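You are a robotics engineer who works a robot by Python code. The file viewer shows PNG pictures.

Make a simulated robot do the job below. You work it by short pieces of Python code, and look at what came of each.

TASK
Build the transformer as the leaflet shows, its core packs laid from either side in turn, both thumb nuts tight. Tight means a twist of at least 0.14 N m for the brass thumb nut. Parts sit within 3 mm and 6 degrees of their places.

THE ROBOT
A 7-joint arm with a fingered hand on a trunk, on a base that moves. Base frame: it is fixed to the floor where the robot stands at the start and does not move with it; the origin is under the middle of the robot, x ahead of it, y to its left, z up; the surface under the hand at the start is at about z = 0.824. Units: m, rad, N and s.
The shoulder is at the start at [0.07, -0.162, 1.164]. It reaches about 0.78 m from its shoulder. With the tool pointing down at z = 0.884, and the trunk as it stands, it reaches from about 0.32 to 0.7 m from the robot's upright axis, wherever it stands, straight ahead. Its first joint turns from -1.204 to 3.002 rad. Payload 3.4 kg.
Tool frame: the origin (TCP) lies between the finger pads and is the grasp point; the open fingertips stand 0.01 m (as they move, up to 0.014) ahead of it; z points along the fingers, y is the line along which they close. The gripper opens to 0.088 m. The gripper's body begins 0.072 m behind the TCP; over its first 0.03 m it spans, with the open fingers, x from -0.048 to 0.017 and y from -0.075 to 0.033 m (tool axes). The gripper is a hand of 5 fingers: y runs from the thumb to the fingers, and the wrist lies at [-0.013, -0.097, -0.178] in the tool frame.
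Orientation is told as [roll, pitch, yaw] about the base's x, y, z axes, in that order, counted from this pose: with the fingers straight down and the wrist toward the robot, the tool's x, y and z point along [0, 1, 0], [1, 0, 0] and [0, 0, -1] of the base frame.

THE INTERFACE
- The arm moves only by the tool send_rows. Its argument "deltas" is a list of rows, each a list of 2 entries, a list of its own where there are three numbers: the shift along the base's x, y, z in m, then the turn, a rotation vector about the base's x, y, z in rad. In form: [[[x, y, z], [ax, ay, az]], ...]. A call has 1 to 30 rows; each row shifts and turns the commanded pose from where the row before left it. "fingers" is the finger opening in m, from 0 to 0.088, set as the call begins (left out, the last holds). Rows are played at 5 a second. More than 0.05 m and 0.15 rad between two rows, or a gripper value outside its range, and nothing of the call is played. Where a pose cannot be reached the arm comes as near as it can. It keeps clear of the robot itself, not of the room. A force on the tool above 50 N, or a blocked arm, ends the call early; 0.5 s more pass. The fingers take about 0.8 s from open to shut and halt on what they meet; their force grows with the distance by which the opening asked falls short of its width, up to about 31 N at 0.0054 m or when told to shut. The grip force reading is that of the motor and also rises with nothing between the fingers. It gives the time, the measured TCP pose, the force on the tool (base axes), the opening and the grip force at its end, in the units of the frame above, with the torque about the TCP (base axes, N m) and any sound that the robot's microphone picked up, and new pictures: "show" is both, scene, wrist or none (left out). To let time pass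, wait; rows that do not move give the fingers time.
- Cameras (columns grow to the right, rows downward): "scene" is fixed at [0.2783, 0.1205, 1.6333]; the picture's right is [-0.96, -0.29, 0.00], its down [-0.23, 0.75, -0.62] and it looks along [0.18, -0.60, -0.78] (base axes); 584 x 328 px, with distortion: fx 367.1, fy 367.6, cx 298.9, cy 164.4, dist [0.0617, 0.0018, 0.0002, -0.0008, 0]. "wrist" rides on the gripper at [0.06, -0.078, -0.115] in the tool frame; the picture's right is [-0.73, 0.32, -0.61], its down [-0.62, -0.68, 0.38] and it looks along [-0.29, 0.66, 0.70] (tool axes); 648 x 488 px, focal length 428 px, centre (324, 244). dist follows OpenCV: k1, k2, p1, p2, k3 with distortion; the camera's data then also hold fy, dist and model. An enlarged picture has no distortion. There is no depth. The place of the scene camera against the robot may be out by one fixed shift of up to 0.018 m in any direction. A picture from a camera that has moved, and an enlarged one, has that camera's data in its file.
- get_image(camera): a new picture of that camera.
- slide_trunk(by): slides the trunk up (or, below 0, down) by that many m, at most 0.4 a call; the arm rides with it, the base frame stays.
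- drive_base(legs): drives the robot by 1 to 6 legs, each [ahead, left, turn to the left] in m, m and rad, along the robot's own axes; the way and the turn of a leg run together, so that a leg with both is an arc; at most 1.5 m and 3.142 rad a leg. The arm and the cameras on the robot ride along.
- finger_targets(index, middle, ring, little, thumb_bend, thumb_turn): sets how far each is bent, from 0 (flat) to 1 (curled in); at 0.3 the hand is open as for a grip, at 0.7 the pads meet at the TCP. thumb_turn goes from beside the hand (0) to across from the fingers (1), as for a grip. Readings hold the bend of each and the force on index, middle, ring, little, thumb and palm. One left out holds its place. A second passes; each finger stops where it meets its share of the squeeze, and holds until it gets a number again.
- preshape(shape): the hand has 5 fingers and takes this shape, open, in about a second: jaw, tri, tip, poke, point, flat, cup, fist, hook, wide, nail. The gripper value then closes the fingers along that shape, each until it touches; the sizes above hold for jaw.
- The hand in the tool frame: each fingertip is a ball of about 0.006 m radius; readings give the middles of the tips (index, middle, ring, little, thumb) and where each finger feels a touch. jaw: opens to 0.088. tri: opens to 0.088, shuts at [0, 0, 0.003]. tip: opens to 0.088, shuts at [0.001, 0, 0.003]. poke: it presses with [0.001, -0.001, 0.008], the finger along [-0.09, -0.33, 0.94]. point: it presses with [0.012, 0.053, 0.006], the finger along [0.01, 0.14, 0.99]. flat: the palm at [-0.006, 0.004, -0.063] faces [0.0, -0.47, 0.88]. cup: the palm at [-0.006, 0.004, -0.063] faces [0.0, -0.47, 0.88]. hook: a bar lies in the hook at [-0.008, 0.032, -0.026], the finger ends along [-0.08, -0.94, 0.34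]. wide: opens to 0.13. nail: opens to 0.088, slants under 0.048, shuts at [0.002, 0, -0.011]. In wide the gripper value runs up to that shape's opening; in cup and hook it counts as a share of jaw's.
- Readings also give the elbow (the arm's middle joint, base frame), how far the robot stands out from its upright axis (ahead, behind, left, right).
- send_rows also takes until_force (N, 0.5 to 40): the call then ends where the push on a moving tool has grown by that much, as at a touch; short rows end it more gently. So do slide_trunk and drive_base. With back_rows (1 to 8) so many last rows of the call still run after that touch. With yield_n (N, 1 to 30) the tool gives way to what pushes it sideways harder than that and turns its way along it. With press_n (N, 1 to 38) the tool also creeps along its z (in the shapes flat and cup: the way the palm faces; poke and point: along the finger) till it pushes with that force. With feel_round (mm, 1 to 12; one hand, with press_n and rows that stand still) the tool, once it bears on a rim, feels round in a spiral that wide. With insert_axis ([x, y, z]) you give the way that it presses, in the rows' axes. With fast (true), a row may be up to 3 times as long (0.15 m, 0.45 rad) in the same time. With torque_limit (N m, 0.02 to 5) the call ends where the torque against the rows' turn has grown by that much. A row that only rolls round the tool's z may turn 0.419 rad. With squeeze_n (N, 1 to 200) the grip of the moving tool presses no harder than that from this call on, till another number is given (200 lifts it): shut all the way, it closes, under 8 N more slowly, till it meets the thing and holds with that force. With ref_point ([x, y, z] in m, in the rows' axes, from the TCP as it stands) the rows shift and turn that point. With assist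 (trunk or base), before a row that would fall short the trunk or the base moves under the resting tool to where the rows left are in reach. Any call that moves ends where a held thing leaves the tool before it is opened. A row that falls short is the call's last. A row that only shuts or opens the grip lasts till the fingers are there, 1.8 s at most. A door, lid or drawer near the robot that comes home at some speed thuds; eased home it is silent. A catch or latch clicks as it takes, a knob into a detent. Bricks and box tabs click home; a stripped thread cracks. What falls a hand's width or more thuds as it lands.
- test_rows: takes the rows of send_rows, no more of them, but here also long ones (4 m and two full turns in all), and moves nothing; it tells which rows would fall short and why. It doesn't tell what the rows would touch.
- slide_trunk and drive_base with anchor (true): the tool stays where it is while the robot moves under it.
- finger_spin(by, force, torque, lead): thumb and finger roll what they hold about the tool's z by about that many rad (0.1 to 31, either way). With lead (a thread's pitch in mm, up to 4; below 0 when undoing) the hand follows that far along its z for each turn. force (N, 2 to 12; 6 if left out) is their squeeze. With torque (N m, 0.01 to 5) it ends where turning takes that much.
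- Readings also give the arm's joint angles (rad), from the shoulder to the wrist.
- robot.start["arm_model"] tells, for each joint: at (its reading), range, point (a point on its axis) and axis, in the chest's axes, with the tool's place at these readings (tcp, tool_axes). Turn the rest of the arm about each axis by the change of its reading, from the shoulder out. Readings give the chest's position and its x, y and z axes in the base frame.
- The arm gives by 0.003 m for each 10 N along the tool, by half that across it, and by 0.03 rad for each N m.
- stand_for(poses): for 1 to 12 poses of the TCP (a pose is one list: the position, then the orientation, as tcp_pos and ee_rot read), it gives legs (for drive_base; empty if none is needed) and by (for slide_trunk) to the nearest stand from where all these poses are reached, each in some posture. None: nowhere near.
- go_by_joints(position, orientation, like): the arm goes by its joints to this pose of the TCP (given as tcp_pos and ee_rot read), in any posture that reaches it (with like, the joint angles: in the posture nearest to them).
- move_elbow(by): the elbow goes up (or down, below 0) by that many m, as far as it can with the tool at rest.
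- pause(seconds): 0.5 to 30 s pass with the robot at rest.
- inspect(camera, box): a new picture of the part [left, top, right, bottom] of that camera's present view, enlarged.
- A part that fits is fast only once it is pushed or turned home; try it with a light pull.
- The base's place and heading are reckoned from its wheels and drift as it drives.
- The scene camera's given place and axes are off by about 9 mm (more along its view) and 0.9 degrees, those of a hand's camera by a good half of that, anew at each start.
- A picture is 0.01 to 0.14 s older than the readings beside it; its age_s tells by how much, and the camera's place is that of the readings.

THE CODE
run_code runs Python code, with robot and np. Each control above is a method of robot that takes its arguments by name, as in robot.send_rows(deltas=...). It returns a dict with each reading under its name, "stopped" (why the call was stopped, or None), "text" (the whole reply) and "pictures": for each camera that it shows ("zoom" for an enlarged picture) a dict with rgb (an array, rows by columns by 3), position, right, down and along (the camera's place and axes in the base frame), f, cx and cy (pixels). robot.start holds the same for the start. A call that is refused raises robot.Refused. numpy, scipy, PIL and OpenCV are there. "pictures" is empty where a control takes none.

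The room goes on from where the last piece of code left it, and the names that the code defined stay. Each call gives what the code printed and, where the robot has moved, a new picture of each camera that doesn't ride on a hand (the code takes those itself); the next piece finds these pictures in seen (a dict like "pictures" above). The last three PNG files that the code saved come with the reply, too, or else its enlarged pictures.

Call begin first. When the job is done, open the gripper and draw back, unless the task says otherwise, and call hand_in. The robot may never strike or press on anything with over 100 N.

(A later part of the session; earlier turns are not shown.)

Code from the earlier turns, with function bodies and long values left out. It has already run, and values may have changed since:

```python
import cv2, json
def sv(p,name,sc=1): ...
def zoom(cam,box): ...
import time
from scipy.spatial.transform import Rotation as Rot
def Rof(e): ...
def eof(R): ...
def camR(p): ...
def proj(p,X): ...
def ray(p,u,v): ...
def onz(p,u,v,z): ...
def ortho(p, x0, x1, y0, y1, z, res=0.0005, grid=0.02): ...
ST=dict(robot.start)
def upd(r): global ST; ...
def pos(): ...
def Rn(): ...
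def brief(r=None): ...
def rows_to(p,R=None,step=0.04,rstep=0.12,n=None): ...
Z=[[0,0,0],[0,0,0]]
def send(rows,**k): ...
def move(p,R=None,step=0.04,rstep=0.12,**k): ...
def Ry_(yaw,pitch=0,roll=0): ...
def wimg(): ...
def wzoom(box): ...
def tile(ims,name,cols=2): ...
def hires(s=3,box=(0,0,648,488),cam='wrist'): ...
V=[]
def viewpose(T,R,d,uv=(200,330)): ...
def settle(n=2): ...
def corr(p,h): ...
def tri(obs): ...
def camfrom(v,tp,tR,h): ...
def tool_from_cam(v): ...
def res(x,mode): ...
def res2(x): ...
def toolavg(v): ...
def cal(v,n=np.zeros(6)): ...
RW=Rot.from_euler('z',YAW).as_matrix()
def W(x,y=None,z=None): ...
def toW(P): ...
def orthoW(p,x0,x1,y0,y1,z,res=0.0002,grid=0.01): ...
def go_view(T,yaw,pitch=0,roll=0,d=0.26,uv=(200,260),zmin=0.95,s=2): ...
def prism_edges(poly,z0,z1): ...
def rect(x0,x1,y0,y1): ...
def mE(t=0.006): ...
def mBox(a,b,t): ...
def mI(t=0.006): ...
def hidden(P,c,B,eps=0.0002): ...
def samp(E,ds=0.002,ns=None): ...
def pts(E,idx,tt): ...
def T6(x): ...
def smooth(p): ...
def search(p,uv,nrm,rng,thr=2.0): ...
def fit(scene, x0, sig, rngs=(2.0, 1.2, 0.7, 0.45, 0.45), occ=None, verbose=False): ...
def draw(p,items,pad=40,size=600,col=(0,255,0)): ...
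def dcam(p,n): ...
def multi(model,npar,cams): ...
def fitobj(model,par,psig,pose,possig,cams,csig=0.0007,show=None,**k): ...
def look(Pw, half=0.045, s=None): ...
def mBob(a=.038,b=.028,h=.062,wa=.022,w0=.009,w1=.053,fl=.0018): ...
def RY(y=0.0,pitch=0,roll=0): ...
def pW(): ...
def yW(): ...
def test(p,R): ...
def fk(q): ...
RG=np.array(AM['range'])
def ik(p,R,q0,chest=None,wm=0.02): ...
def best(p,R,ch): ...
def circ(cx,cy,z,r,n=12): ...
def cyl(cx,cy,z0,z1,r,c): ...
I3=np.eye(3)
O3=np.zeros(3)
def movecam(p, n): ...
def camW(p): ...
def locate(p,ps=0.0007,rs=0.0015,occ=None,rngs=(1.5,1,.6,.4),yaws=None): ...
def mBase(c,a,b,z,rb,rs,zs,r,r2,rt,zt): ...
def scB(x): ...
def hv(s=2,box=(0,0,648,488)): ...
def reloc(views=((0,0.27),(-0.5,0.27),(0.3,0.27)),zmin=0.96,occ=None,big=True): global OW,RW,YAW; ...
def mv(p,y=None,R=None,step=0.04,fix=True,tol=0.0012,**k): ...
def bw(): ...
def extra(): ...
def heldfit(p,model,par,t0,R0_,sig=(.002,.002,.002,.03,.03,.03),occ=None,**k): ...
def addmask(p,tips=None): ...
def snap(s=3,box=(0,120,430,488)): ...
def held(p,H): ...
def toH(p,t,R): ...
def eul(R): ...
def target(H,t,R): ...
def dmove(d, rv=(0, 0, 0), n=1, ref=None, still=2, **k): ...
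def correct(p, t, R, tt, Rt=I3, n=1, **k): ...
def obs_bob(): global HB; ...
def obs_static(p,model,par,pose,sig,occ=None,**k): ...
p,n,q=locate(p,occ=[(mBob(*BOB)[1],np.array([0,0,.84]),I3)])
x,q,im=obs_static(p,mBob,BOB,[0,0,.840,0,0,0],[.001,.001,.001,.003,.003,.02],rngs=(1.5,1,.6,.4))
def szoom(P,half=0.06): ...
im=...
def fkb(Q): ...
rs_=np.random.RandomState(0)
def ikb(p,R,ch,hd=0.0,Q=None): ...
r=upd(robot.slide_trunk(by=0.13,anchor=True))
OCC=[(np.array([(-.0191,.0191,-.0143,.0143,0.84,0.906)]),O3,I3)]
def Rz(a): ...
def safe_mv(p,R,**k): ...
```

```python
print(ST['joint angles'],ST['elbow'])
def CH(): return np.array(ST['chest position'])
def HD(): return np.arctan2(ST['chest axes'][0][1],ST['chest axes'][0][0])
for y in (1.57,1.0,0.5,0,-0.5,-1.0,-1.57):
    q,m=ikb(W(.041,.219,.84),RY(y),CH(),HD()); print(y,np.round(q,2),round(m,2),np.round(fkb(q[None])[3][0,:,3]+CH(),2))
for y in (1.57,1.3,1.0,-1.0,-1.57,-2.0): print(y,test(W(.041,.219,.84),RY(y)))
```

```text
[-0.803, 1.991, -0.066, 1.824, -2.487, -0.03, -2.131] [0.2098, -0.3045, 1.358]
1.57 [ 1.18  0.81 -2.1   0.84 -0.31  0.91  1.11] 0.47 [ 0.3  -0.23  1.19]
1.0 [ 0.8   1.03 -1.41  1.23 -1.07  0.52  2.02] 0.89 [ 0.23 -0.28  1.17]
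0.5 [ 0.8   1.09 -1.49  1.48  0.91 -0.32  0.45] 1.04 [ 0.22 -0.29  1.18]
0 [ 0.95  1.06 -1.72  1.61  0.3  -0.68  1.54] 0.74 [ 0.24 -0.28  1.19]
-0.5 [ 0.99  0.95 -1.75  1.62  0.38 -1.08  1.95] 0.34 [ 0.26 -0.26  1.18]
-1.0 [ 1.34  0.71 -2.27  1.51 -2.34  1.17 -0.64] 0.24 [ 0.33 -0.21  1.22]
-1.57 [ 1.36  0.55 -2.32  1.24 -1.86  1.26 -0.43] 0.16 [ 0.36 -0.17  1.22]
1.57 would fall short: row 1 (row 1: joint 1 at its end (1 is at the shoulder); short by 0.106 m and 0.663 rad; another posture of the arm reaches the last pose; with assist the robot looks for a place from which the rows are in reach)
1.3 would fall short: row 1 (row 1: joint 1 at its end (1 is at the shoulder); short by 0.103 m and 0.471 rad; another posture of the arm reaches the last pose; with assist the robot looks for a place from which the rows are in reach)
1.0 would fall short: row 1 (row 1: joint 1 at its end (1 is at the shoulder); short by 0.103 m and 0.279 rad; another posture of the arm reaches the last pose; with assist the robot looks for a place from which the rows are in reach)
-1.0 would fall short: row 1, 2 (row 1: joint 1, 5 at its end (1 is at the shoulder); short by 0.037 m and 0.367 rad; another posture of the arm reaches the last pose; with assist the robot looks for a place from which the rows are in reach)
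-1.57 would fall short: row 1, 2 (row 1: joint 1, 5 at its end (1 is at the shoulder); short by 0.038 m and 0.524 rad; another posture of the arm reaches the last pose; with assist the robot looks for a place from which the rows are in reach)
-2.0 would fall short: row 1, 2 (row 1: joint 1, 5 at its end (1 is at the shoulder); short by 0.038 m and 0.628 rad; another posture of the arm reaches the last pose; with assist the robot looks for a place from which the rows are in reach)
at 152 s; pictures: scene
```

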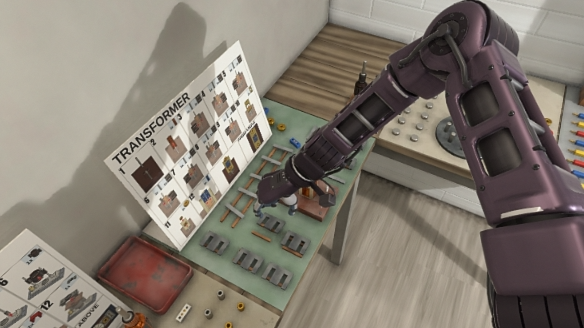

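```python
RG0=RG.copy(); RG=RG0.copy(); RG[4,1]=-0.5; RG[6,1]=0.9
SEED=np.c_[rs_.uniform(-1,1.5,24),rs_.uniform(.8,2.5,24),rs_.uniform(-2,.5,24),rs_.uniform(1,2.4,24),rs_.uniform(-2.8,-1.2,24),rs_.uniform(-1.2,1.2,24),rs_.uniform(-2.6,-.5,24)]
out=[]; t0=time.time(); P=W(.041,.219,.84)
for x_ in (0.0,0.05,0.1):
  for y_ in (0.1,0.2,0.3):
    for hd in (-0.3,0,0.3):
      for dz in (-0.15,-0.05,0.05):
        ch=np.array([x_,y_,1.163+dz]); a=ikb(P,RY(1.57),ch,hd)[1]; b=ikb(P,RY(-1.57),ch,hd)[1]; out.append((round(min(a,b),2),round(a,2),round(b,2),x_,y_,hd,dz))
out.sort(reverse=True); print(np.array(out[:25])); print(time.time()-t0)
```

```text
[[ 0.27  0.27  0.36  0.1   0.2   0.3  -0.05]
 [ 0.27  0.27  0.34  0.05  0.2   0.3  -0.05]
 [ 0.22  0.3   0.22  0.1   0.1   0.3  -0.05]
 [ 0.2   0.29  0.2   0.05  0.1   0.3  -0.05]
 [ 0.2   0.2   0.22  0.1   0.2   0.3  -0.15]
 [ 0.16  0.26  0.16  0.    0.1   0.3  -0.05]
 [ 0.16  0.17  0.16  0.1   0.2   0.   -0.05]
 [ 0.16  0.16  0.24  0.05  0.2   0.3  -0.15]
 [ 0.15  0.15  0.29  0.    0.2   0.3  -0.05]
 [ 0.13  0.13  0.19  0.1   0.2   0.3   0.05]
 [ 0.12  0.12  0.12  0.05  0.1   0.3  -0.15]
 [ 0.1   0.14  0.1   0.    0.1   0.3  -0.15]
 [ 0.1   0.1   0.13  0.1   0.1   0.3  -0.15]
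 [ 0.08  0.08  0.28  0.    0.2   0.3  -0.15]
 [ 0.08  0.08  0.12  0.1   0.2   0.   -0.15]
 [ 0.07  0.07  0.1   0.05  0.2   0.   -0.05]
 [ 0.07  0.07  0.08  0.05  0.2   0.   -0.15]
 [ 0.04  0.04  0.48  0.1   0.3   0.3  -0.05]
 [ 0.03  0.06  0.03  0.    0.2   0.   -0.15]
 [ 0.01  0.06  0.01  0.05  0.1   0.   -0.05]
 [ 0.01  0.03  0.01  0.05  0.1   0.3   0.05]
 [ 0.01  0.01  0.02  0.    0.1   0.   -0.05]
 [-0.    0.11 -0.    0.1   0.1   0.   -0.05]
 [-0.01  0.02 -0.01  0.1   0.1   0.   -0.15]
 [-0.01 -0.01  0.28  0.1   0.3   0.   -0.05]]
12.461466550827026
at 152 s; pictures: none, as the robot has not moved
```

```python
K={'E2+':((.041,.219,.84),RY(1.57)),'E2-':((.041,.219,.84),RY(-1.57)),'E1+':((-.036,.219,.84),RY(1.57)),'E1-':((-.036,.219,.84),RY(-1.57)),'E2L':((.041,.219,.84),RY(0,0,-.6)),'E1L':((-.036,.219,.84),RY(0,0,-.5)),'L.7':((0,.02,.86),RY(0,0,-.7)),'R':((0,-.03,.86),RY(0,0,.1)),'IL':((.14,.125,.84),RY(-.15,0,-.7)),'I3':((.14,.01,.84),RY(0)),'I6':((-.037,-.086,.83),RY(0))}
print(list(K))
for x_,y_,hd in [(0.05,0.2,.3),(0.05,0.15,.3),(0.05,0.15,.5),(0.05,0.1,.6),(0.03,0.1,.8),(0.08,0.15,.5),(0.05,0.05,.8)]:
    for dz in (-0.07,-0.02):
        ch=np.array([x_,y_,1.163+dz]); print(x_,y_,hd,dz,[round(float(ikb(W(p_),R,ch,hd)[1]),2) for p_,R in K.values()])
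```

```text
['E2+', 'E2-', 'E1+', 'E1-', 'E2L', 'E1L', 'L.7', 'R', 'IL', 'I3', 'I6']
0.05 0.2 0.3 -0.07 [0.27, 0.32, 0.26, 0.29, 0.24, 0.03, 0.18, 0.57, 0.47, 0.3, 0.55]
0.05 0.2 0.3 -0.02 [0.24, 0.32, 0.26, 0.36, 0.13, -0.04, 0.08, 0.64, 0.25, 0.33, 0.53]
0.05 0.15 0.3 -0.07 [0.29, 0.26, 0.27, 0.22, 0.22, -0.06, 0.12, 0.47, 0.39, 0.53, 0.58]
0.05 0.15 0.3 -0.02 [0.29, 0.24, 0.27, 0.29, 0.21, 0.01, -0.01, 0.6, 0.25, 0.37, 0.71]
0.05 0.15 0.5 -0.07 [0.32, 0.35, 0.25, 0.16, 0.17, -0.09, 0.11, 0.52, 0.46, 0.64, 0.26]
0.05 0.15 0.5 -0.02 [0.33, 0.41, 0.23, 0.24, 0.12, -0.1, 0.04, 0.5, 0.38, 0.75, 0.25]
0.05 0.1 0.6 -0.07 [0.35, 0.34, 0.26, 0.08, 0.09, -0.18, 0.04, 0.44, 0.45, 0.55, 0.23]
0.05 0.1 0.6 -0.02 [0.33, 0.41, 0.22, 0.16, 0.17, -0.07, -0.03, 0.42, 0.4, 0.68, 0.16]
0.03 0.1 0.8 -0.07 [0.35, 0.45, 0.24, 0.14, 0.15, -0.11, -0.03, 0.17, 0.45, 0.49, 0.06]
0.03 0.1 0.8 -0.02 [0.33, 0.5, 0.21, 0.21, 0.11, -0.12, 0.01, 0.11, 0.38, 0.52, 0.11]
0.08 0.15 0.5 -0.07 [0.3, 0.35, 0.21, 0.06, 0.07, -0.17, 0.07, 0.44, 0.38, 0.6, 0.2]
0.08 0.15 0.5 -0.02 [0.29, 0.42, 0.18, 0.14, 0.04, -0.2, 0.01, 0.41, 0.3, 0.73, 0.13]
0.05 0.05 0.8 -0.07 [0.34, 0.31, 0.24, 0.01, 0.02, -1.0, -0.01, 0.18, 0.44, 0.53, 0.07]
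0.05 0.05 0.8 -0.02 [0.32, 0.38, 0.21, 0.09, 0.12, -0.13, -0.07, 0.14, 0.39, 0.62, 0.04]
at 152 s; pictures: none, as the robot has not moved
```

```python
mv([0.0,0.1,1.0],0,fix=False)
r=upd(robot.slide_trunk(by=-0.19,anchor=True)); print(r['stopped'],ST['chest position'])
r=upd(robot.drive_base(legs=[[0.01,0.07,0],[0,0,0.29]],anchor=True)); print(r['stopped'],r['robot x, y, heading']); bw(); print(ST['joint angles'],ST['chest position'])
tile(reloc(views=((0,0.28),(-0.4,0.28),(0.25,0.28)),zmin=0.97,occ=OCC),'a.png',3); bw(); print(ST['joint angles'])
for y in (1.57,-1.57): print(y,test(W(.041,.219,.84),RY(y)))
```

```text
None [0.0244, 0.1356, 1.1584]
None [0.0344, 0.2074, 0.304]
W [   2.1  100.  1000.2] [0.003 0.004 0.01 ] F [-0.6 -0.5 -0.4] M [0.0, -0.01, -0.02] w 0.0519 g 0.0 [0.0, 0.1, 0.0, 0.1, 0.0, 0.0]  
[-0.084, 2.431, -1.286, 1.805, -2.026, -0.435, -1.888] [0.0336, 0.205, 1.1592]
[ 0.08 -0.7  -0.89] [(280, 406), (247, 348), (276, 405)]
[ 0.02 -0.01  0.14] [(279, 406), (233, 348), (276, 405)]
[[-0.7 -0.   0.1 -0.9  0.8  0.3]
 [ 0.5 -0.1  0.2  0.4 -1.2  0.1]
 [ 0.3  0.1 -0.3  0.3 -0.6 -0.4]] [ 0.42167297 -0.37908141  0.        ] -0.18669015039978007
W [-23.4 -28.4 990.3] [ 0.    -0.001  0.243] F [ 0.   0.  -0.3] M [-0.02, 0.0, 0.0] w 0.0519 g 0.1 [0.0, 0.1, 0.1, 0.0, 0.0, 0.0]  mean force: [-0.1, 0.23, -0.11]
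[-0.054, 2.105, -1.592, 1.127, -2.276, -1.002, -1.827]
1.57 every row is in reach
-1.57 every row is in reach
at 168 s; pictures: scene, a.png
```

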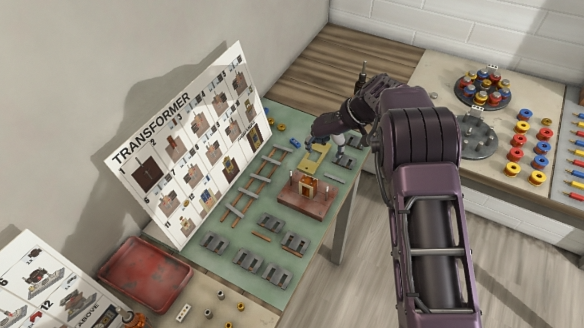

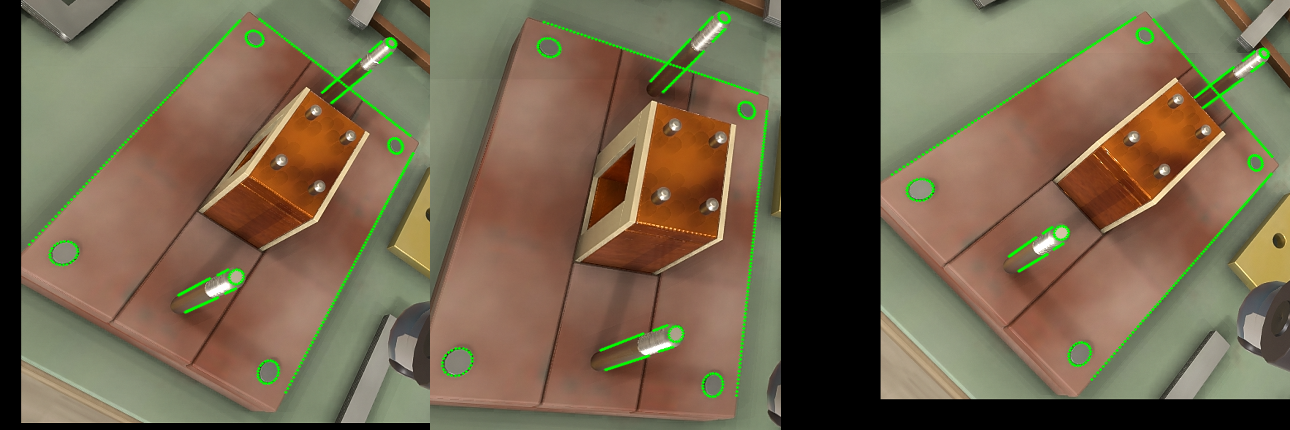

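```python
safe_mv([0.0,0.15,0.97],RY(0.6),fix=False)
safe_mv([0.041,0.219,0.93],RY(np.pi/2),fix=False); safe_mv([0.041,0.219,0.865],RY(np.pi/2)); bw(); print(ST['joint angles'],ST['chest position'])
p=snap(2,(0,0,648,488))
x,q,im=obs_static(p,mE,[.006],[.041,.219,.8376,0,0,0],[.003,.003,.0007,0,0,.03],rngs=(2.5,1.5,1,.6,.4)); print(np.round(x*1000,2),q)
print(robot.test_rows(deltas=[[[0,0,0],[0,0,-np.pi/4]]]*4+[[[0,0,-0.026],[0,0,0]]])['text'])
tile([cv2.resize(p['rgb'],(644,484)),im],'a.png')
```

```text
W [ 43.6 218.8 863.7] [-0.003 -0.006  1.576] F [-0.5 -0.1  0.6] M [-0.02, 0.0, 0.0] w 0.0519 g 0.1 [0.1, 0.0, 0.0, 0.0, 0.0, 0.0]  mean force: [0.49, 0.37, -0.12]
[-0.922, 2.112, -0.487, 1.215, -2.646, -1.117, -2.491] [0.0343, 0.2055, 1.1592]
[ 39.96 219.77 837.52   0.     0.    -2.2 ] [(209, 251)]
would fall short: row 4 (row 4: joint 6 at its end (1 is at the shoulder); short by 0.0 m and 0.576 rad; another posture of the arm reaches the last pose; with assist the robot looks for a place from which the rows are in reach)
fingertips at the last pose, as now bent (base frame): [[0.5, -0.203, 0.835], [0.499, -0.167, 0.877], [0.486, -0.162, 0.884], [0.478, -0.159, 0.889], [0.512, -0.139, 0.835]]
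at 176 s; pictures: scene, a.png
```

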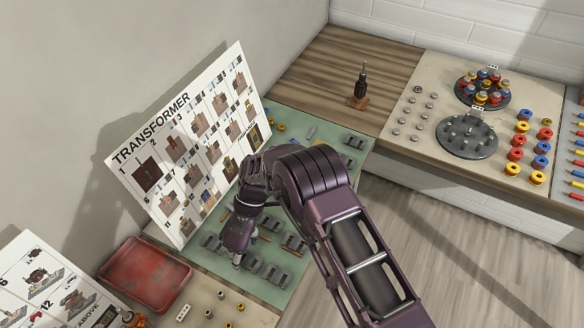

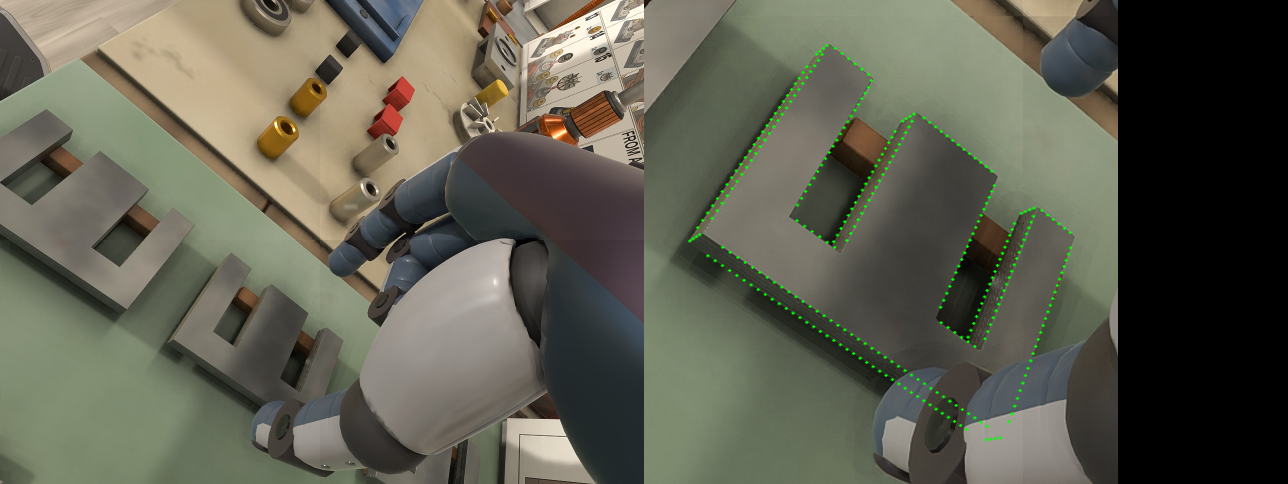

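```python
mv([.04,.2198,.89],R=RY(np.pi/2),fix=False); bw()
mv([.04,.2198,.89],R=RY(0),fix=False); bw(); print(ST['joint angles'],ST['elbow'])
print(robot.test_rows(deltas=[[[0,0,0],[0,0,-np.pi/24]]]*12+[[[0,0,-0.05],[0,0,0]]])['text'])
r=upd(robot.move_elbow(by=-0.1)); bw(); print(ST['joint angles'],ST['elbow'])
print(robot.test_rows(deltas=[[[0,0,0],[0,0,-np.pi/24]]]*12+[[[0,0,-0.05],[0,0,0]]])['text'])
for y in (1.57,0,-1.57):
    q,m=ikb(W(.041,.219,.86),RY(y),CH(),HD()); print(y,np.round(q,2),round(m,2),np.round(Rz(HD())@fkb(q[None])[3][0,:,3]+CH(),2))
```

```text
W [ 39.  220.4 893.3] [0.    0.005 1.566] F [-0.2 -0.  -0.1] M [0.0, 0.01, 0.0] w 0.0519 g 0.0 [0.1, 0.1, 0.0, 0.0, 0.0, 0.1]  mean force: [-0.02, 0.19, -0.24]
W [ 41.5 218.1 889.9] [ 0.003 -0.001  0.002] F [ 0.4 -0.1  0.2] M [-0.01, -0.01, 0.0] w 0.0519 g 0.0 [0.0, 0.1, 0.0, 0.1, 0.0, 0.0]  mean force: [0.35, 0.12, -0.29]
[0.709, 1.892, -1.307, 1.984, -2.316, 0.525, -1.95] [0.2008, -0.2272, 1.2162]
every row is in reach
fingertips at the last pose, as now bent (base frame): [[0.498, -0.203, 0.834], [0.497, -0.167, 0.876], [0.484, -0.161, 0.883], [0.476, -0.159, 0.888], [0.51, -0.139, 0.834]]
W [ 40.9 219.  890.1] [ 0.003 -0.001  0.006] F [ 0.6  0.7 -0.7] M [-0.02, -0.01, -0.04] w 0.0519 g 0.0 [0.1, 0.1, 0.0, 0.0, 0.0, 0.0]  
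[1.395, 1.918, -1.691, 2.011, -2.126, 0.787, -2.3] [0.164, -0.2322, 1.1439]
every row is in reach
fingertips at the last pose, as now bent (base frame): [[0.498, -0.203, 0.834], [0.497, -0.167, 0.876], [0.484, -0.161, 0.883], [0.476, -0.159, 0.888], [0.51, -0.139, 0.834]]
1.57 [-0.87  2.16 -0.57  1.23 -2.61 -1.16 -2.49] 0.26 [ 0.36 -0.14  1.22]
0 [ 0.74  1.88 -1.34  1.97 -2.32  0.53 -1.96] 0.54 [ 0.2  -0.23  1.19]
-1.57 [-0.75  2.23 -0.16  1.8  -1.63  1.07 -0.51] 0.34 [ 0.36 -0.12  1.25]
at 182 s; pictures: scene
```

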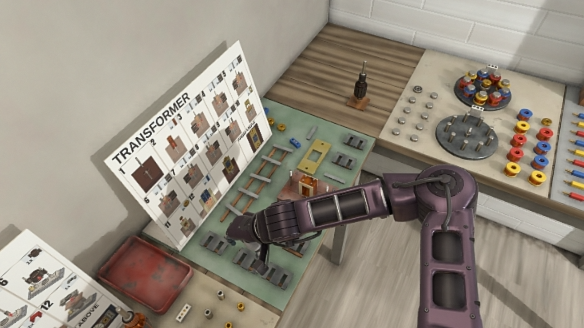

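```python
def pp(): 
    c=robot.get_image(camera='wrist')['pictures']['wrist']; a,b=tool_from_cam(c); print(np.round(pW()*1000,1),np.round(toW(a)*1000,1),np.round(yW(),3),ST['time'])
pp(); settle(3); pp(); settle(3); pp()
dmove([0,0,0.02],n=2,still=0); pp(); settle(1); pp(); settle(3); pp()
dmove([0,0,0],[0,0,np.pi/2],n=14,still=0); pp(); settle(1); pp(); settle(3); pp(); settle(5); pp()
dmove([0,0,-0.04],n=2,still=0); pp(); settle(1); pp(); settle(3); pp()
```

```text
[ 40.9 219.  890.1] [ 40.9 218.1 889.2] [ 0.003 -0.001  0.006] 182.3
[ 41.  218.9 889.6] [ 41.1 218.  888.8] [ 0.003 -0.001  0.006] 183.0
[ 41.  219.  889.6] [ 41.1 218.  888.7] [ 0.003 -0.001  0.006] 183.7
[ 41.8 218.4 908.2] [ 41.7 219.3 908.7] [ 0.003 -0.001  0.006] 185.3
[ 42.3 218.5 908. ] [ 42.  219.3 908.5] [ 0.003 -0.001  0.006] 185.6
[ 42.2 218.6 908. ] [ 42.  219.5 908.5] [ 0.003 -0.001  0.006] 186.3
[ 41.7 221.1 906.4] [ 42.2 220.3 907.6] [ 0.005 -0.006  1.571] 191.6
[ 41.8 221.1 906.5] [ 42.3 220.4 907.6] [ 0.005 -0.006  1.571] 191.8
[ 41.8 221.2 906.5] [ 42.3 220.4 907.7] [ 0.005 -0.006  1.571] 192.5
[ 41.8 221.2 906.5] [ 42.3 220.4 907.6] [ 0.005 -0.006  1.571] 193.6
[ 41.8 218.7 867. ] [ 42.7 218.5 867.4] [ 0.006 -0.004  1.573] 194.5
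[ 41.5 218.9 867.3] [ 42.5 218.6 867.7] [ 0.005 -0.005  1.571] 194.7
[ 41.7 218.8 867.4] [ 43.7 219.4 867.1] [ 0.005 -0.005  1.571] 195.4
at 195 s; pictures: scene
```

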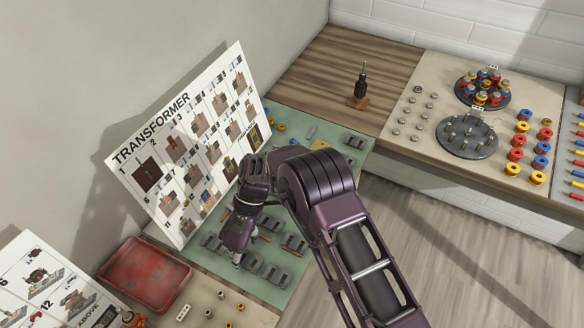

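```python
CP=pos().copy(); CR=Rn().copy()
def send(rows,track=True,**k):
    global CP,CR
    r=upd(robot.send_rows(deltas=rows,**k))
    ref=np.array(k.get('ref_point',[0,0,0]),float)
    for d,rv in rows:
        dR=Rot.from_rotvec(rv).as_matrix(); CP=CP+np.array(d)+ref-dR@ref; ref=dR@ref; CR=dR@CR
    if r['stopped'] or np.linalg.norm(CP-pos())>0.005 or any(a in k for a in('press_n','yield_n')): CP=pos().copy(); CR=Rn().copy()
    elif track and np.linalg.norm(np.array([a[0] for a in rows]).sum(0))>0.01:
        CP=CP+0.3*(pos()-CP); CR=Rot.from_rotvec(0.3*Rot.from_matrix(Rn()@CR.T).as_rotvec()).as_matrix()@CR
    return r
def resync():
    global CP,CR
    CP=pos().copy(); CR=Rn().copy()
def rows_to(p,R=None,step=0.04,rstep=0.12,n=None):
    dp=np.array(p,float)-CP
    rv=np.zeros(3) if R is None else Rot.from_matrix(R@CR.T).as_rotvec()
    n=n or int(max(1,np.ceil(np.linalg.norm(dp)/step),np.ceil(np.linalg.norm(rv)/rstep)))
    return [[(dp/n).tolist(),(rv/n).tolist()] for _ in range(n)]
def go(p,R=None,step=0.035,rstep=0.12,check=True,**k):
    rows=rows_to(W(p),R,step,rstep)
    if check:
        s=robot.test_rows(deltas=rows)['text'].split('\nfingertips')[0]
        if 'every row' not in s: print('UNREACH',np.round(p,3),s); raise RuntimeError('unreachable')
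    r=send(rows+([Z] if len(rows)<30 and 'until_force' not in k else []),**k)
    if r['stopped'] and 'until_force' not in k: print('STOP',r['stopped']); raise RuntimeError('stopped')
    return r
def mF():
    for l in ST['text'].split('\n'):
        if l.startswith('mean force'): return np.array(json.loads(l.split(':')[1]))@RW
    return np.array(ST['wrist_force'])@RW
def bw(tag=''):
    tc=[l for l in ST['text'].split('\n') if l.startswith(('touch','sound','heard'))]
    print(tag,'W',np.round(pW()*1000,1),np.round(yW(),3),'F',np.round(mF(),1),'w',ST['grip_width'],'g',ST['grasp_force'],(ST['stopped'] or '')[:60],*tc, *[l for l in extra().split(' | ') if l and not l.startswith(('touch','mean force','stopped in'))])
def fitpart(p,model,par,t,R,sig,occ=None,rngs=(2,1.2,.7,.4)):
    return heldfit(p,model,par,np.array(t,float),R,sig=sig,occ=occ,rngs=rngs)
def small(p): return cv2.resize(p['rgb'],(int(p['rgb'].shape[1]*484/p['rgb'].shape[0]),484),interpolation=cv2.INTER_AREA)
TE=[.006]
go([.040,.2198,.8386],RY(np.pi/2),step=0.01,until_force=4); settle(); bw()
p=snap(2,(0,120,430,488)); t,R,q,im=fitpart(p,mE,TE,[.040,.2198,.8376],I3,(.002,.002,.001,.003,.003,.02)); print(np.round((t-p['tW'])*1000,1),eul(R),q)
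d=t+[0,0,0.001]-p['tW']
if np.abs(d).max()>0.0008: dmove(d); bw()
send([Z]*3,fingers=0.045); send([Z]*5,fingers=0.0,squeeze_n=18); bw(); print(ST['fingertips'])
dmove([0,0,0.024],n=3,still=3); bw()
p=snap(2,(0,120,430,488)); t,R,q,im2=fitpart(p,mE,TE,p['tW']+[0,0,-0.001],I3,(.002,.002,.002,.03,.03,.03)); print(np.round((t-p['tW'])*1000,1),eul(R),q)
tile([im,im2],'a.png')
```

```text
W [ 39.5 220.5 840. ] [0.002 0.003 1.571] F [-0.2 -0.2 -0.2] w 0.0519 g 0.0 
[-0.1  0.2 -1.4] [-0.0012 -0.0011 -0.0021] [(149, 251)]
 W [ 39.7 220.7 840. ] [0.002 0.003 1.571] F [-0.1 -0.1  0.2] w 0.0329 g 17.6  touch: [[0.0029, 0.0196, 0.0031], -, -, -, [-0.0002, -0.0199, 0.0032]]
[[0.0035, 0.023, 0.0039], [-0.0073, -0.0021, -0.0489], [-0.0207, -0.006, -0.0536], [-0.0312, -0.0056, -0.0584], [0.0003, -0.0234, 0.0035]]
 W [ 39.1 219.7 862.5] [0.002 0.003 1.571] F [ 0.2  0.5 -0.6] w 0.0329 g 18.2  touch: [[0.0035, 0.0198, 0.0031], -, -, -, [0.0025, -0.0199, 0.0018]]
[-0.5  0.2 -0.5] [-0.0048 -0.0302 -0.001 ] [(50, 251)]
at 202 s; pictures: scene, a.png
```

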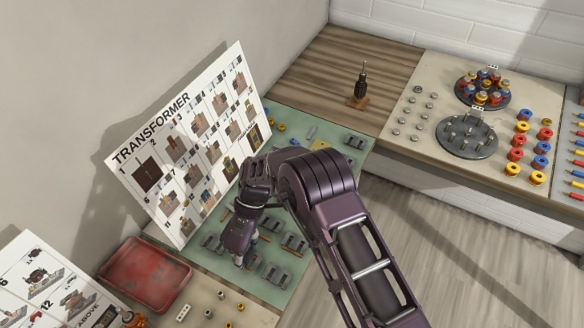

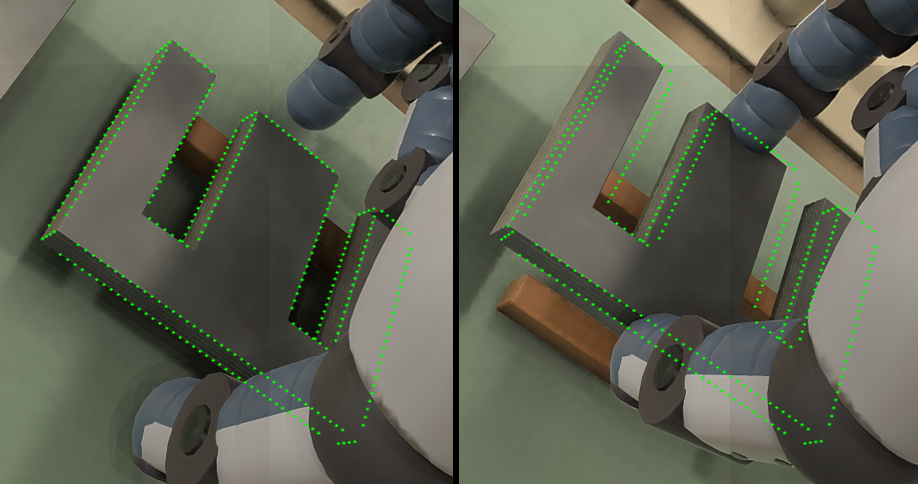

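```python
def fitwide(p,model,par,t,R,axis,angs,sig=(.002,.002,.002,.03,.03,.03),piv=None,**k):
    o=[]
    for a in angs:
        dR=Rot.from_rotvec(np.array(axis)*a).as_matrix(); pv=np.array(t) if piv is None else piv
        o.append(fitpart(p,model,par,pv+dR@(np.array(t)-pv),dR@R,sig,**k))
    return max(o,key=lambda a:a[2][0][0])
t,R,q,im2=fitwide(p,mE,TE,p['tW']+[0,0,-0.001],I3,(0,1,0),np.arange(-.5,.51,.1)); print(np.round((t-p['tW'])*1000,1),eul(R),q)
settle(5); bw()
p=snap(2,(0,120,430,488)); t,R,q,im=fitwide(p,mE,TE,t,R,(0,1,0),[-.1,0,.1]); print(np.round((t-p['tW'])*1000,1),eul(R),q)
tile([im2,im,szoom(pos(),0.04)],'a.png')
```

```text
[-0.5  1.8 -4.2] [0.007  0.0826 0.0415] [(95, 251)]
 W [ 39.1 219.7 862.4] [0.002 0.003 1.571] F [-0.1 -0.2 -1. ] w 0.0323 g 18.2  touch: [[0.0028, 0.0191, 0.0029], -, -, -, [0.0039, -0.0196, 0.0019]]
[-3.4  0.4 -1.4] [-0.0035  0.0285 -0.0263] [(139, 251)]
at 203 s; pictures: scene, a.png
```

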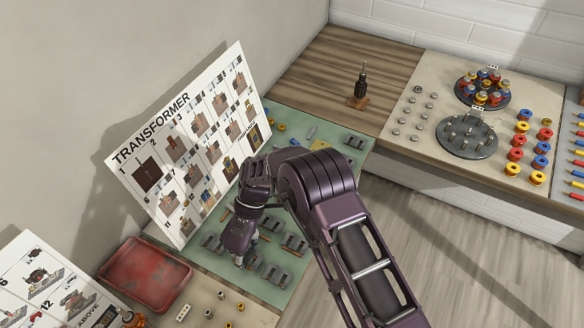

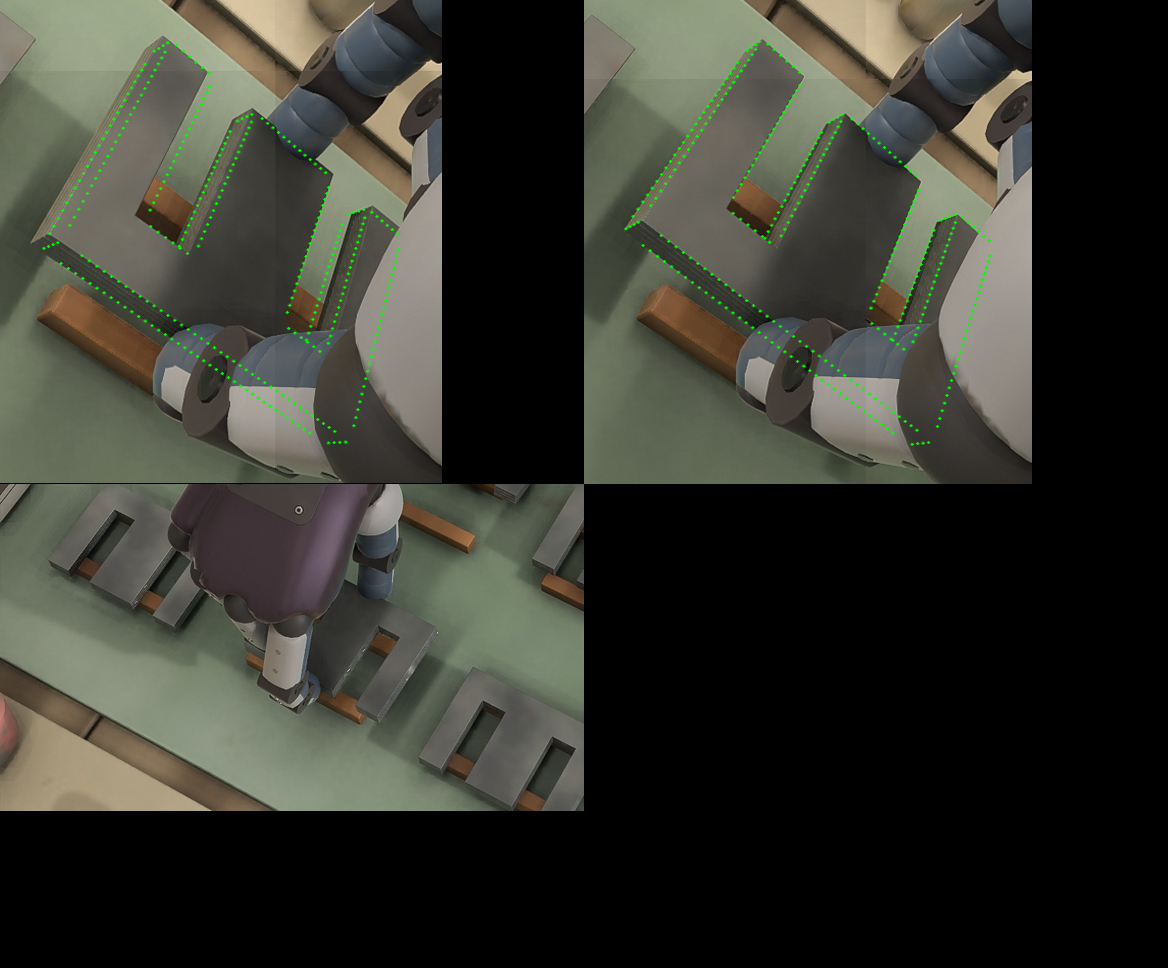

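```python
def inhand(model,par,H,sig=(.002,.002,.002,.03,.03,.03),s=2,box=(60,160,430,488),rngs=(2,1.2,.7,.4)):
    p=snap(s,box); t,R=held(p,H); t,R,q,im=fitpart(p,model,par,t,R,sig,rngs=rngs); H=toH(p,t,R)
    print('in hand',np.round(H[0]*1000,1),'at',np.round(t*1000,1),eul(R),q); return p,t,R,H,im
H=toH(p,t,R)
for i in range(2):
    settle(10); print(ST['fingertips'][0],ST['fingertips'][4]); p,t,R,H,im=inhand(mE,TE,H)
go([.04,.2198,.875],RY(np.pi/2)); go([.04,.2198,.875],RY(0),rstep=0.1); bw(); p,t,R,H,im=inhand(mE,TE,H)
go([.04,.2198,.875],RY(-np.pi/2),rstep=0.1); bw(); print(ST['fingertips'][0],ST['fingertips'][4]); p,t,R,H,im2=inhand(mE,TE,H)
tile([im,im2],'a.png')
```

```text
[0.0035, 0.023, 0.0039] [0.003, -0.023, 0.0033]
in hand [3.1 0.3 1.3] at [ 36.8 220.4 860.7] [-0.0061  0.0256 -0.0128] [(141, 251)]
[0.0035, 0.023, 0.0039] [0.003, -0.023, 0.0033]
in hand [3.1 0.3 1.3] at [ 36.8 220.4 860.7] [-0.0061  0.0256 -0.0127] [(140, 251)]
 W [ 41.7 219.  875.3] [-0.002  0.003  0.004] F [-0.1 -0.3 -0.3] w 0.0319 g 18.3  touch: [[0.0012, 0.0199, 0.0029], -, -, -, [0.0033, -0.0201, 0.0028]]
in hand [2.1 0.2 1.3] at [ 42.  220.5 873.5] [-0.0084  0.021  -1.6243] [(141, 251)]
 W [ 40.5 219.3 873.8] [-0.002  0.002 -1.569] F [ 0.7  0.  -0.4] w 0.0316 g 18.2  touch: [[0.0003, 0.0201, 0.0032], -, -, -, [0.0001, -0.0207, 0.003]]
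[0.001, 0.0229, 0.0029] [0.0001, -0.0229, 0.0031]
in hand [0.7 0.1 1.8] at [ 41.5 219.9 872. ] [-0.0042 -0.     -3.1162] [(132, 251)]
at 216 s; pictures: scene, a.png
```

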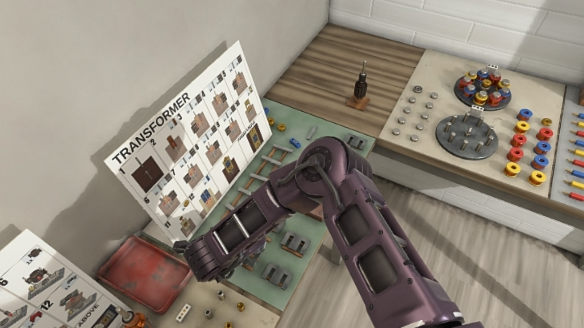

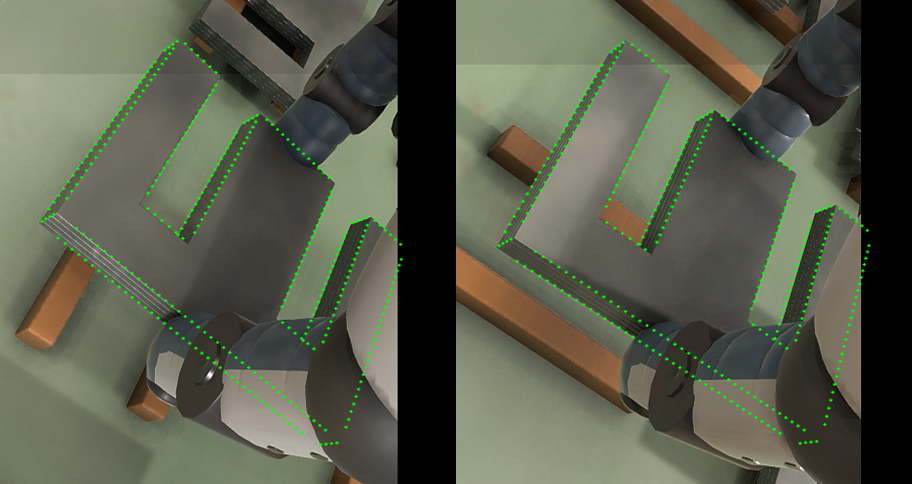

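```python
RPI=Rz(np.pi)
correct(p,t,R,[.044,.2185,.842],RPI,n=3); bw()
p,t,R,H,im=inhand(mE,TE,H)
correct(p,t,R,[.044,.2185,.840],RPI)
dmove([0,0,-0.005],n=5,until_force=2.5); settle(3); bw()
p,t,R,H,im=inhand(mE,TE,H)
send([Z]*4,fingers=0.05); bw()
go([.044,.2185,.88],RY(-np.pi/2),step=0.015)
p=snap(2,(0,120,430,488)); t,R,q,im2=fitpart(p,mE,TE,[.044,.2185,.8376],RPI,(.002,.002,.001,.003,.003,.02)); print(np.round(t*1000,1),eul(R),q)
tile([im,im2],'a.png')
```

```text
W [ 43.2 219.7 842.5] [-0.002 -0.002 -1.597] F [ 0.1 -0.4 -1.2] w 0.0316 g 17.7  touch: [[0.001, 0.0209, 0.0028], -, -, -, [0.0016, -0.02, 0.0024]]
in hand [ 1.5 -0.3  1.6] at [ 44.6 220.  841. ] [0.0019 0.0109 3.1046] [(141, 251)]
 W [ 42.5 217.6 838.5] [-0.013  0.004 -1.557] F [0.3 0.2 0.6] w 0.0316 g 17.8  touch: [[0.0014, 0.0195, 0.0037], -, -, -, [0.0016, -0.0197, 0.0029]]
in hand [ 1.5 -0.4  1.3] at [ 43.2 217.8 837.7] [-0.0032  0.0038 -3.1403] [(140, 251)]
 W [ 42.5 217.5 838.3] [-0.013  0.004 -1.557] F [ 0.1 -0.  -0. ] w 0.0501 g 0.2 
[ 43.6 217.8 837.6] [-0.0005 -0.0007 -3.1382] [(212, 253)]
at 222 s; pictures: scene, a.png
```

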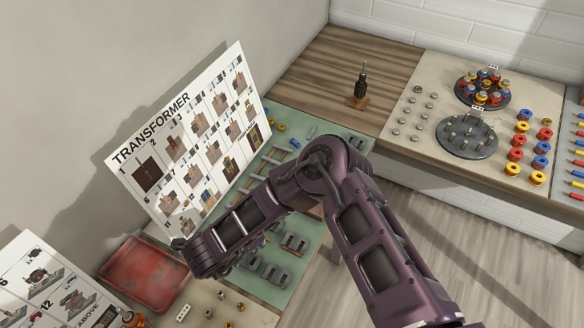

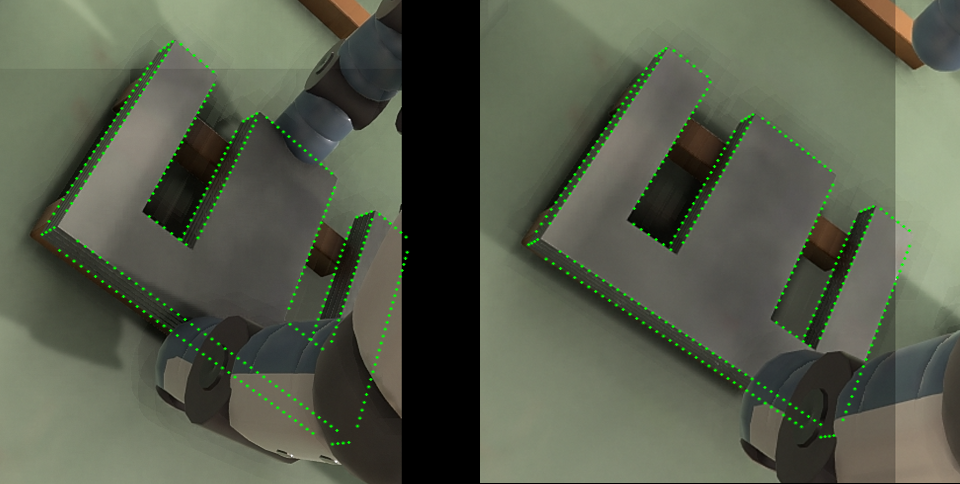

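```python
TIP=np.array([0,0,0.003])
def pick(model,par,t,R,gp,Rt,width,clear=0.009,sq=15,hover=0.03,sig=(.002,.002,.0007,.003,.003,.03),lift=0.02,alignyaw=True,occ=None,dry=False):
    # gp: where the tip centres go, in the part's frame; Rt: hand orientation (base frame)
    t=np.array(t,float); gp=np.array(gp,float); y0=eul(R)[2]
    aim=lambda: t+R@gp-RW.T@Rt@TIP
    send([Z]*2,fingers=width+clear)
    go(aim()+[0,0,hover],Rt)
    p=snap(2,(0,120,430,488)); t,R,q,im=fitpart(p,model,par,t,R,sig,occ=occ,rngs=(3,2,1.2,.7,.4)); print('seen',np.round(t*1000,1),eul(R),q)
    if q[0][0]<0.35*q[0][1]: tile([small(p),im],'a.png'); raise RuntimeError('bad fit')
    if alignyaw: Rt=Rz((eul(R)[2]-y0+np.pi)%(2*np.pi)-np.pi)@Rt
    r=go(aim()+[0,0,0.002],Rt,step=0.008,until_force=3)
    if r['stopped']: bw('touch on the way'); 
    for k in range(3):
        p=snap(2,(0,120,430,488)); t,R,q,im=fitpart(p,model,par,t,R,sig,occ=occ)
        ft=np.array(ST['fingertips']); mid=(ft[0]+ft[4])/2; mid[1]=0; d=t+R@gp-(p['tW']+p['RWt']@mid); print('off',np.round(d*1000,1),q)
        if np.abs(d[:2]).max()<0.0008 and abs(d[2])<0.0005: break
        r=dmove(d,n=2,until_force=3); settle(1)
        if r['stopped']: bw('touch'); break
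    if dry: return p,t,R,None,im
    send([Z]*3,fingers=width+0.004); send([Z]*5,fingers=0.0,squeeze_n=sq); bw('shut')
    dmove([0,0,lift],n=int(np.ceil(lift/0.007)),still=3); bw('lifted'); print(ST['fingertips'][0],ST['fingertips'][4])
    H=toH(p,t,R); return inhand(model,par,H,rngs=(3,2,1.2,.7,.4),box=(0,120,430,488))
go([.044,.2185,.90],RY(-0.5)); go([.044,.23,.90],RY(0,0,-0.6)); print(ST['joint angles'])
p,t,R,H,im=pick(mE,TE,[.0436,.2178,.8376],RPI,[0,-.005,-.0012],RY(0,0,-0.6),0.06,sq=12)
tile([small(p),im,szoom(pos(),0.06)],'a.png')
```

```text
[1.639, 1.511, -2.295, 2.04, -2.772, 1.326, -1.864]
seen [ 44.1 217.7 837.2] [-0.0006  0.0026 -3.139 ] [(243, 247)]
off [ 0.4 -0.1 -2.5] [(207, 245)]
off [-0.1 -0.4 -0.2] [(198, 243)]
shut W [ 44.2 223.7 838. ] [-0.599 -0.003  0.002] F [-0.   0.1  0.3] w 0.0579 g 12.6  touch: [[-0.0002, 0.0306, 0.0044], -, -, -, [-0.0006, -0.0291, 0.0038]]
lifted W [ 43.1 224.1 857.3] [-0.597 -0.003  0.004] F [-0.  -0.1 -0.8] w 0.0579 g 12.1  touch: [[-0.0002, 0.0305, 0.0036], -, -, -, [-0.0008, -0.0289, 0.0033]]
[-0.0003, 0.0338, 0.0038] [0.0002, -0.033, 0.0024]
in hand [-4.6  1.4  4.6] at [ 44.1 217.7 856.6] [-0.0287  0.0076  3.1409] [(171, 243)]
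at 235 s; pictures: scene, a.png
```

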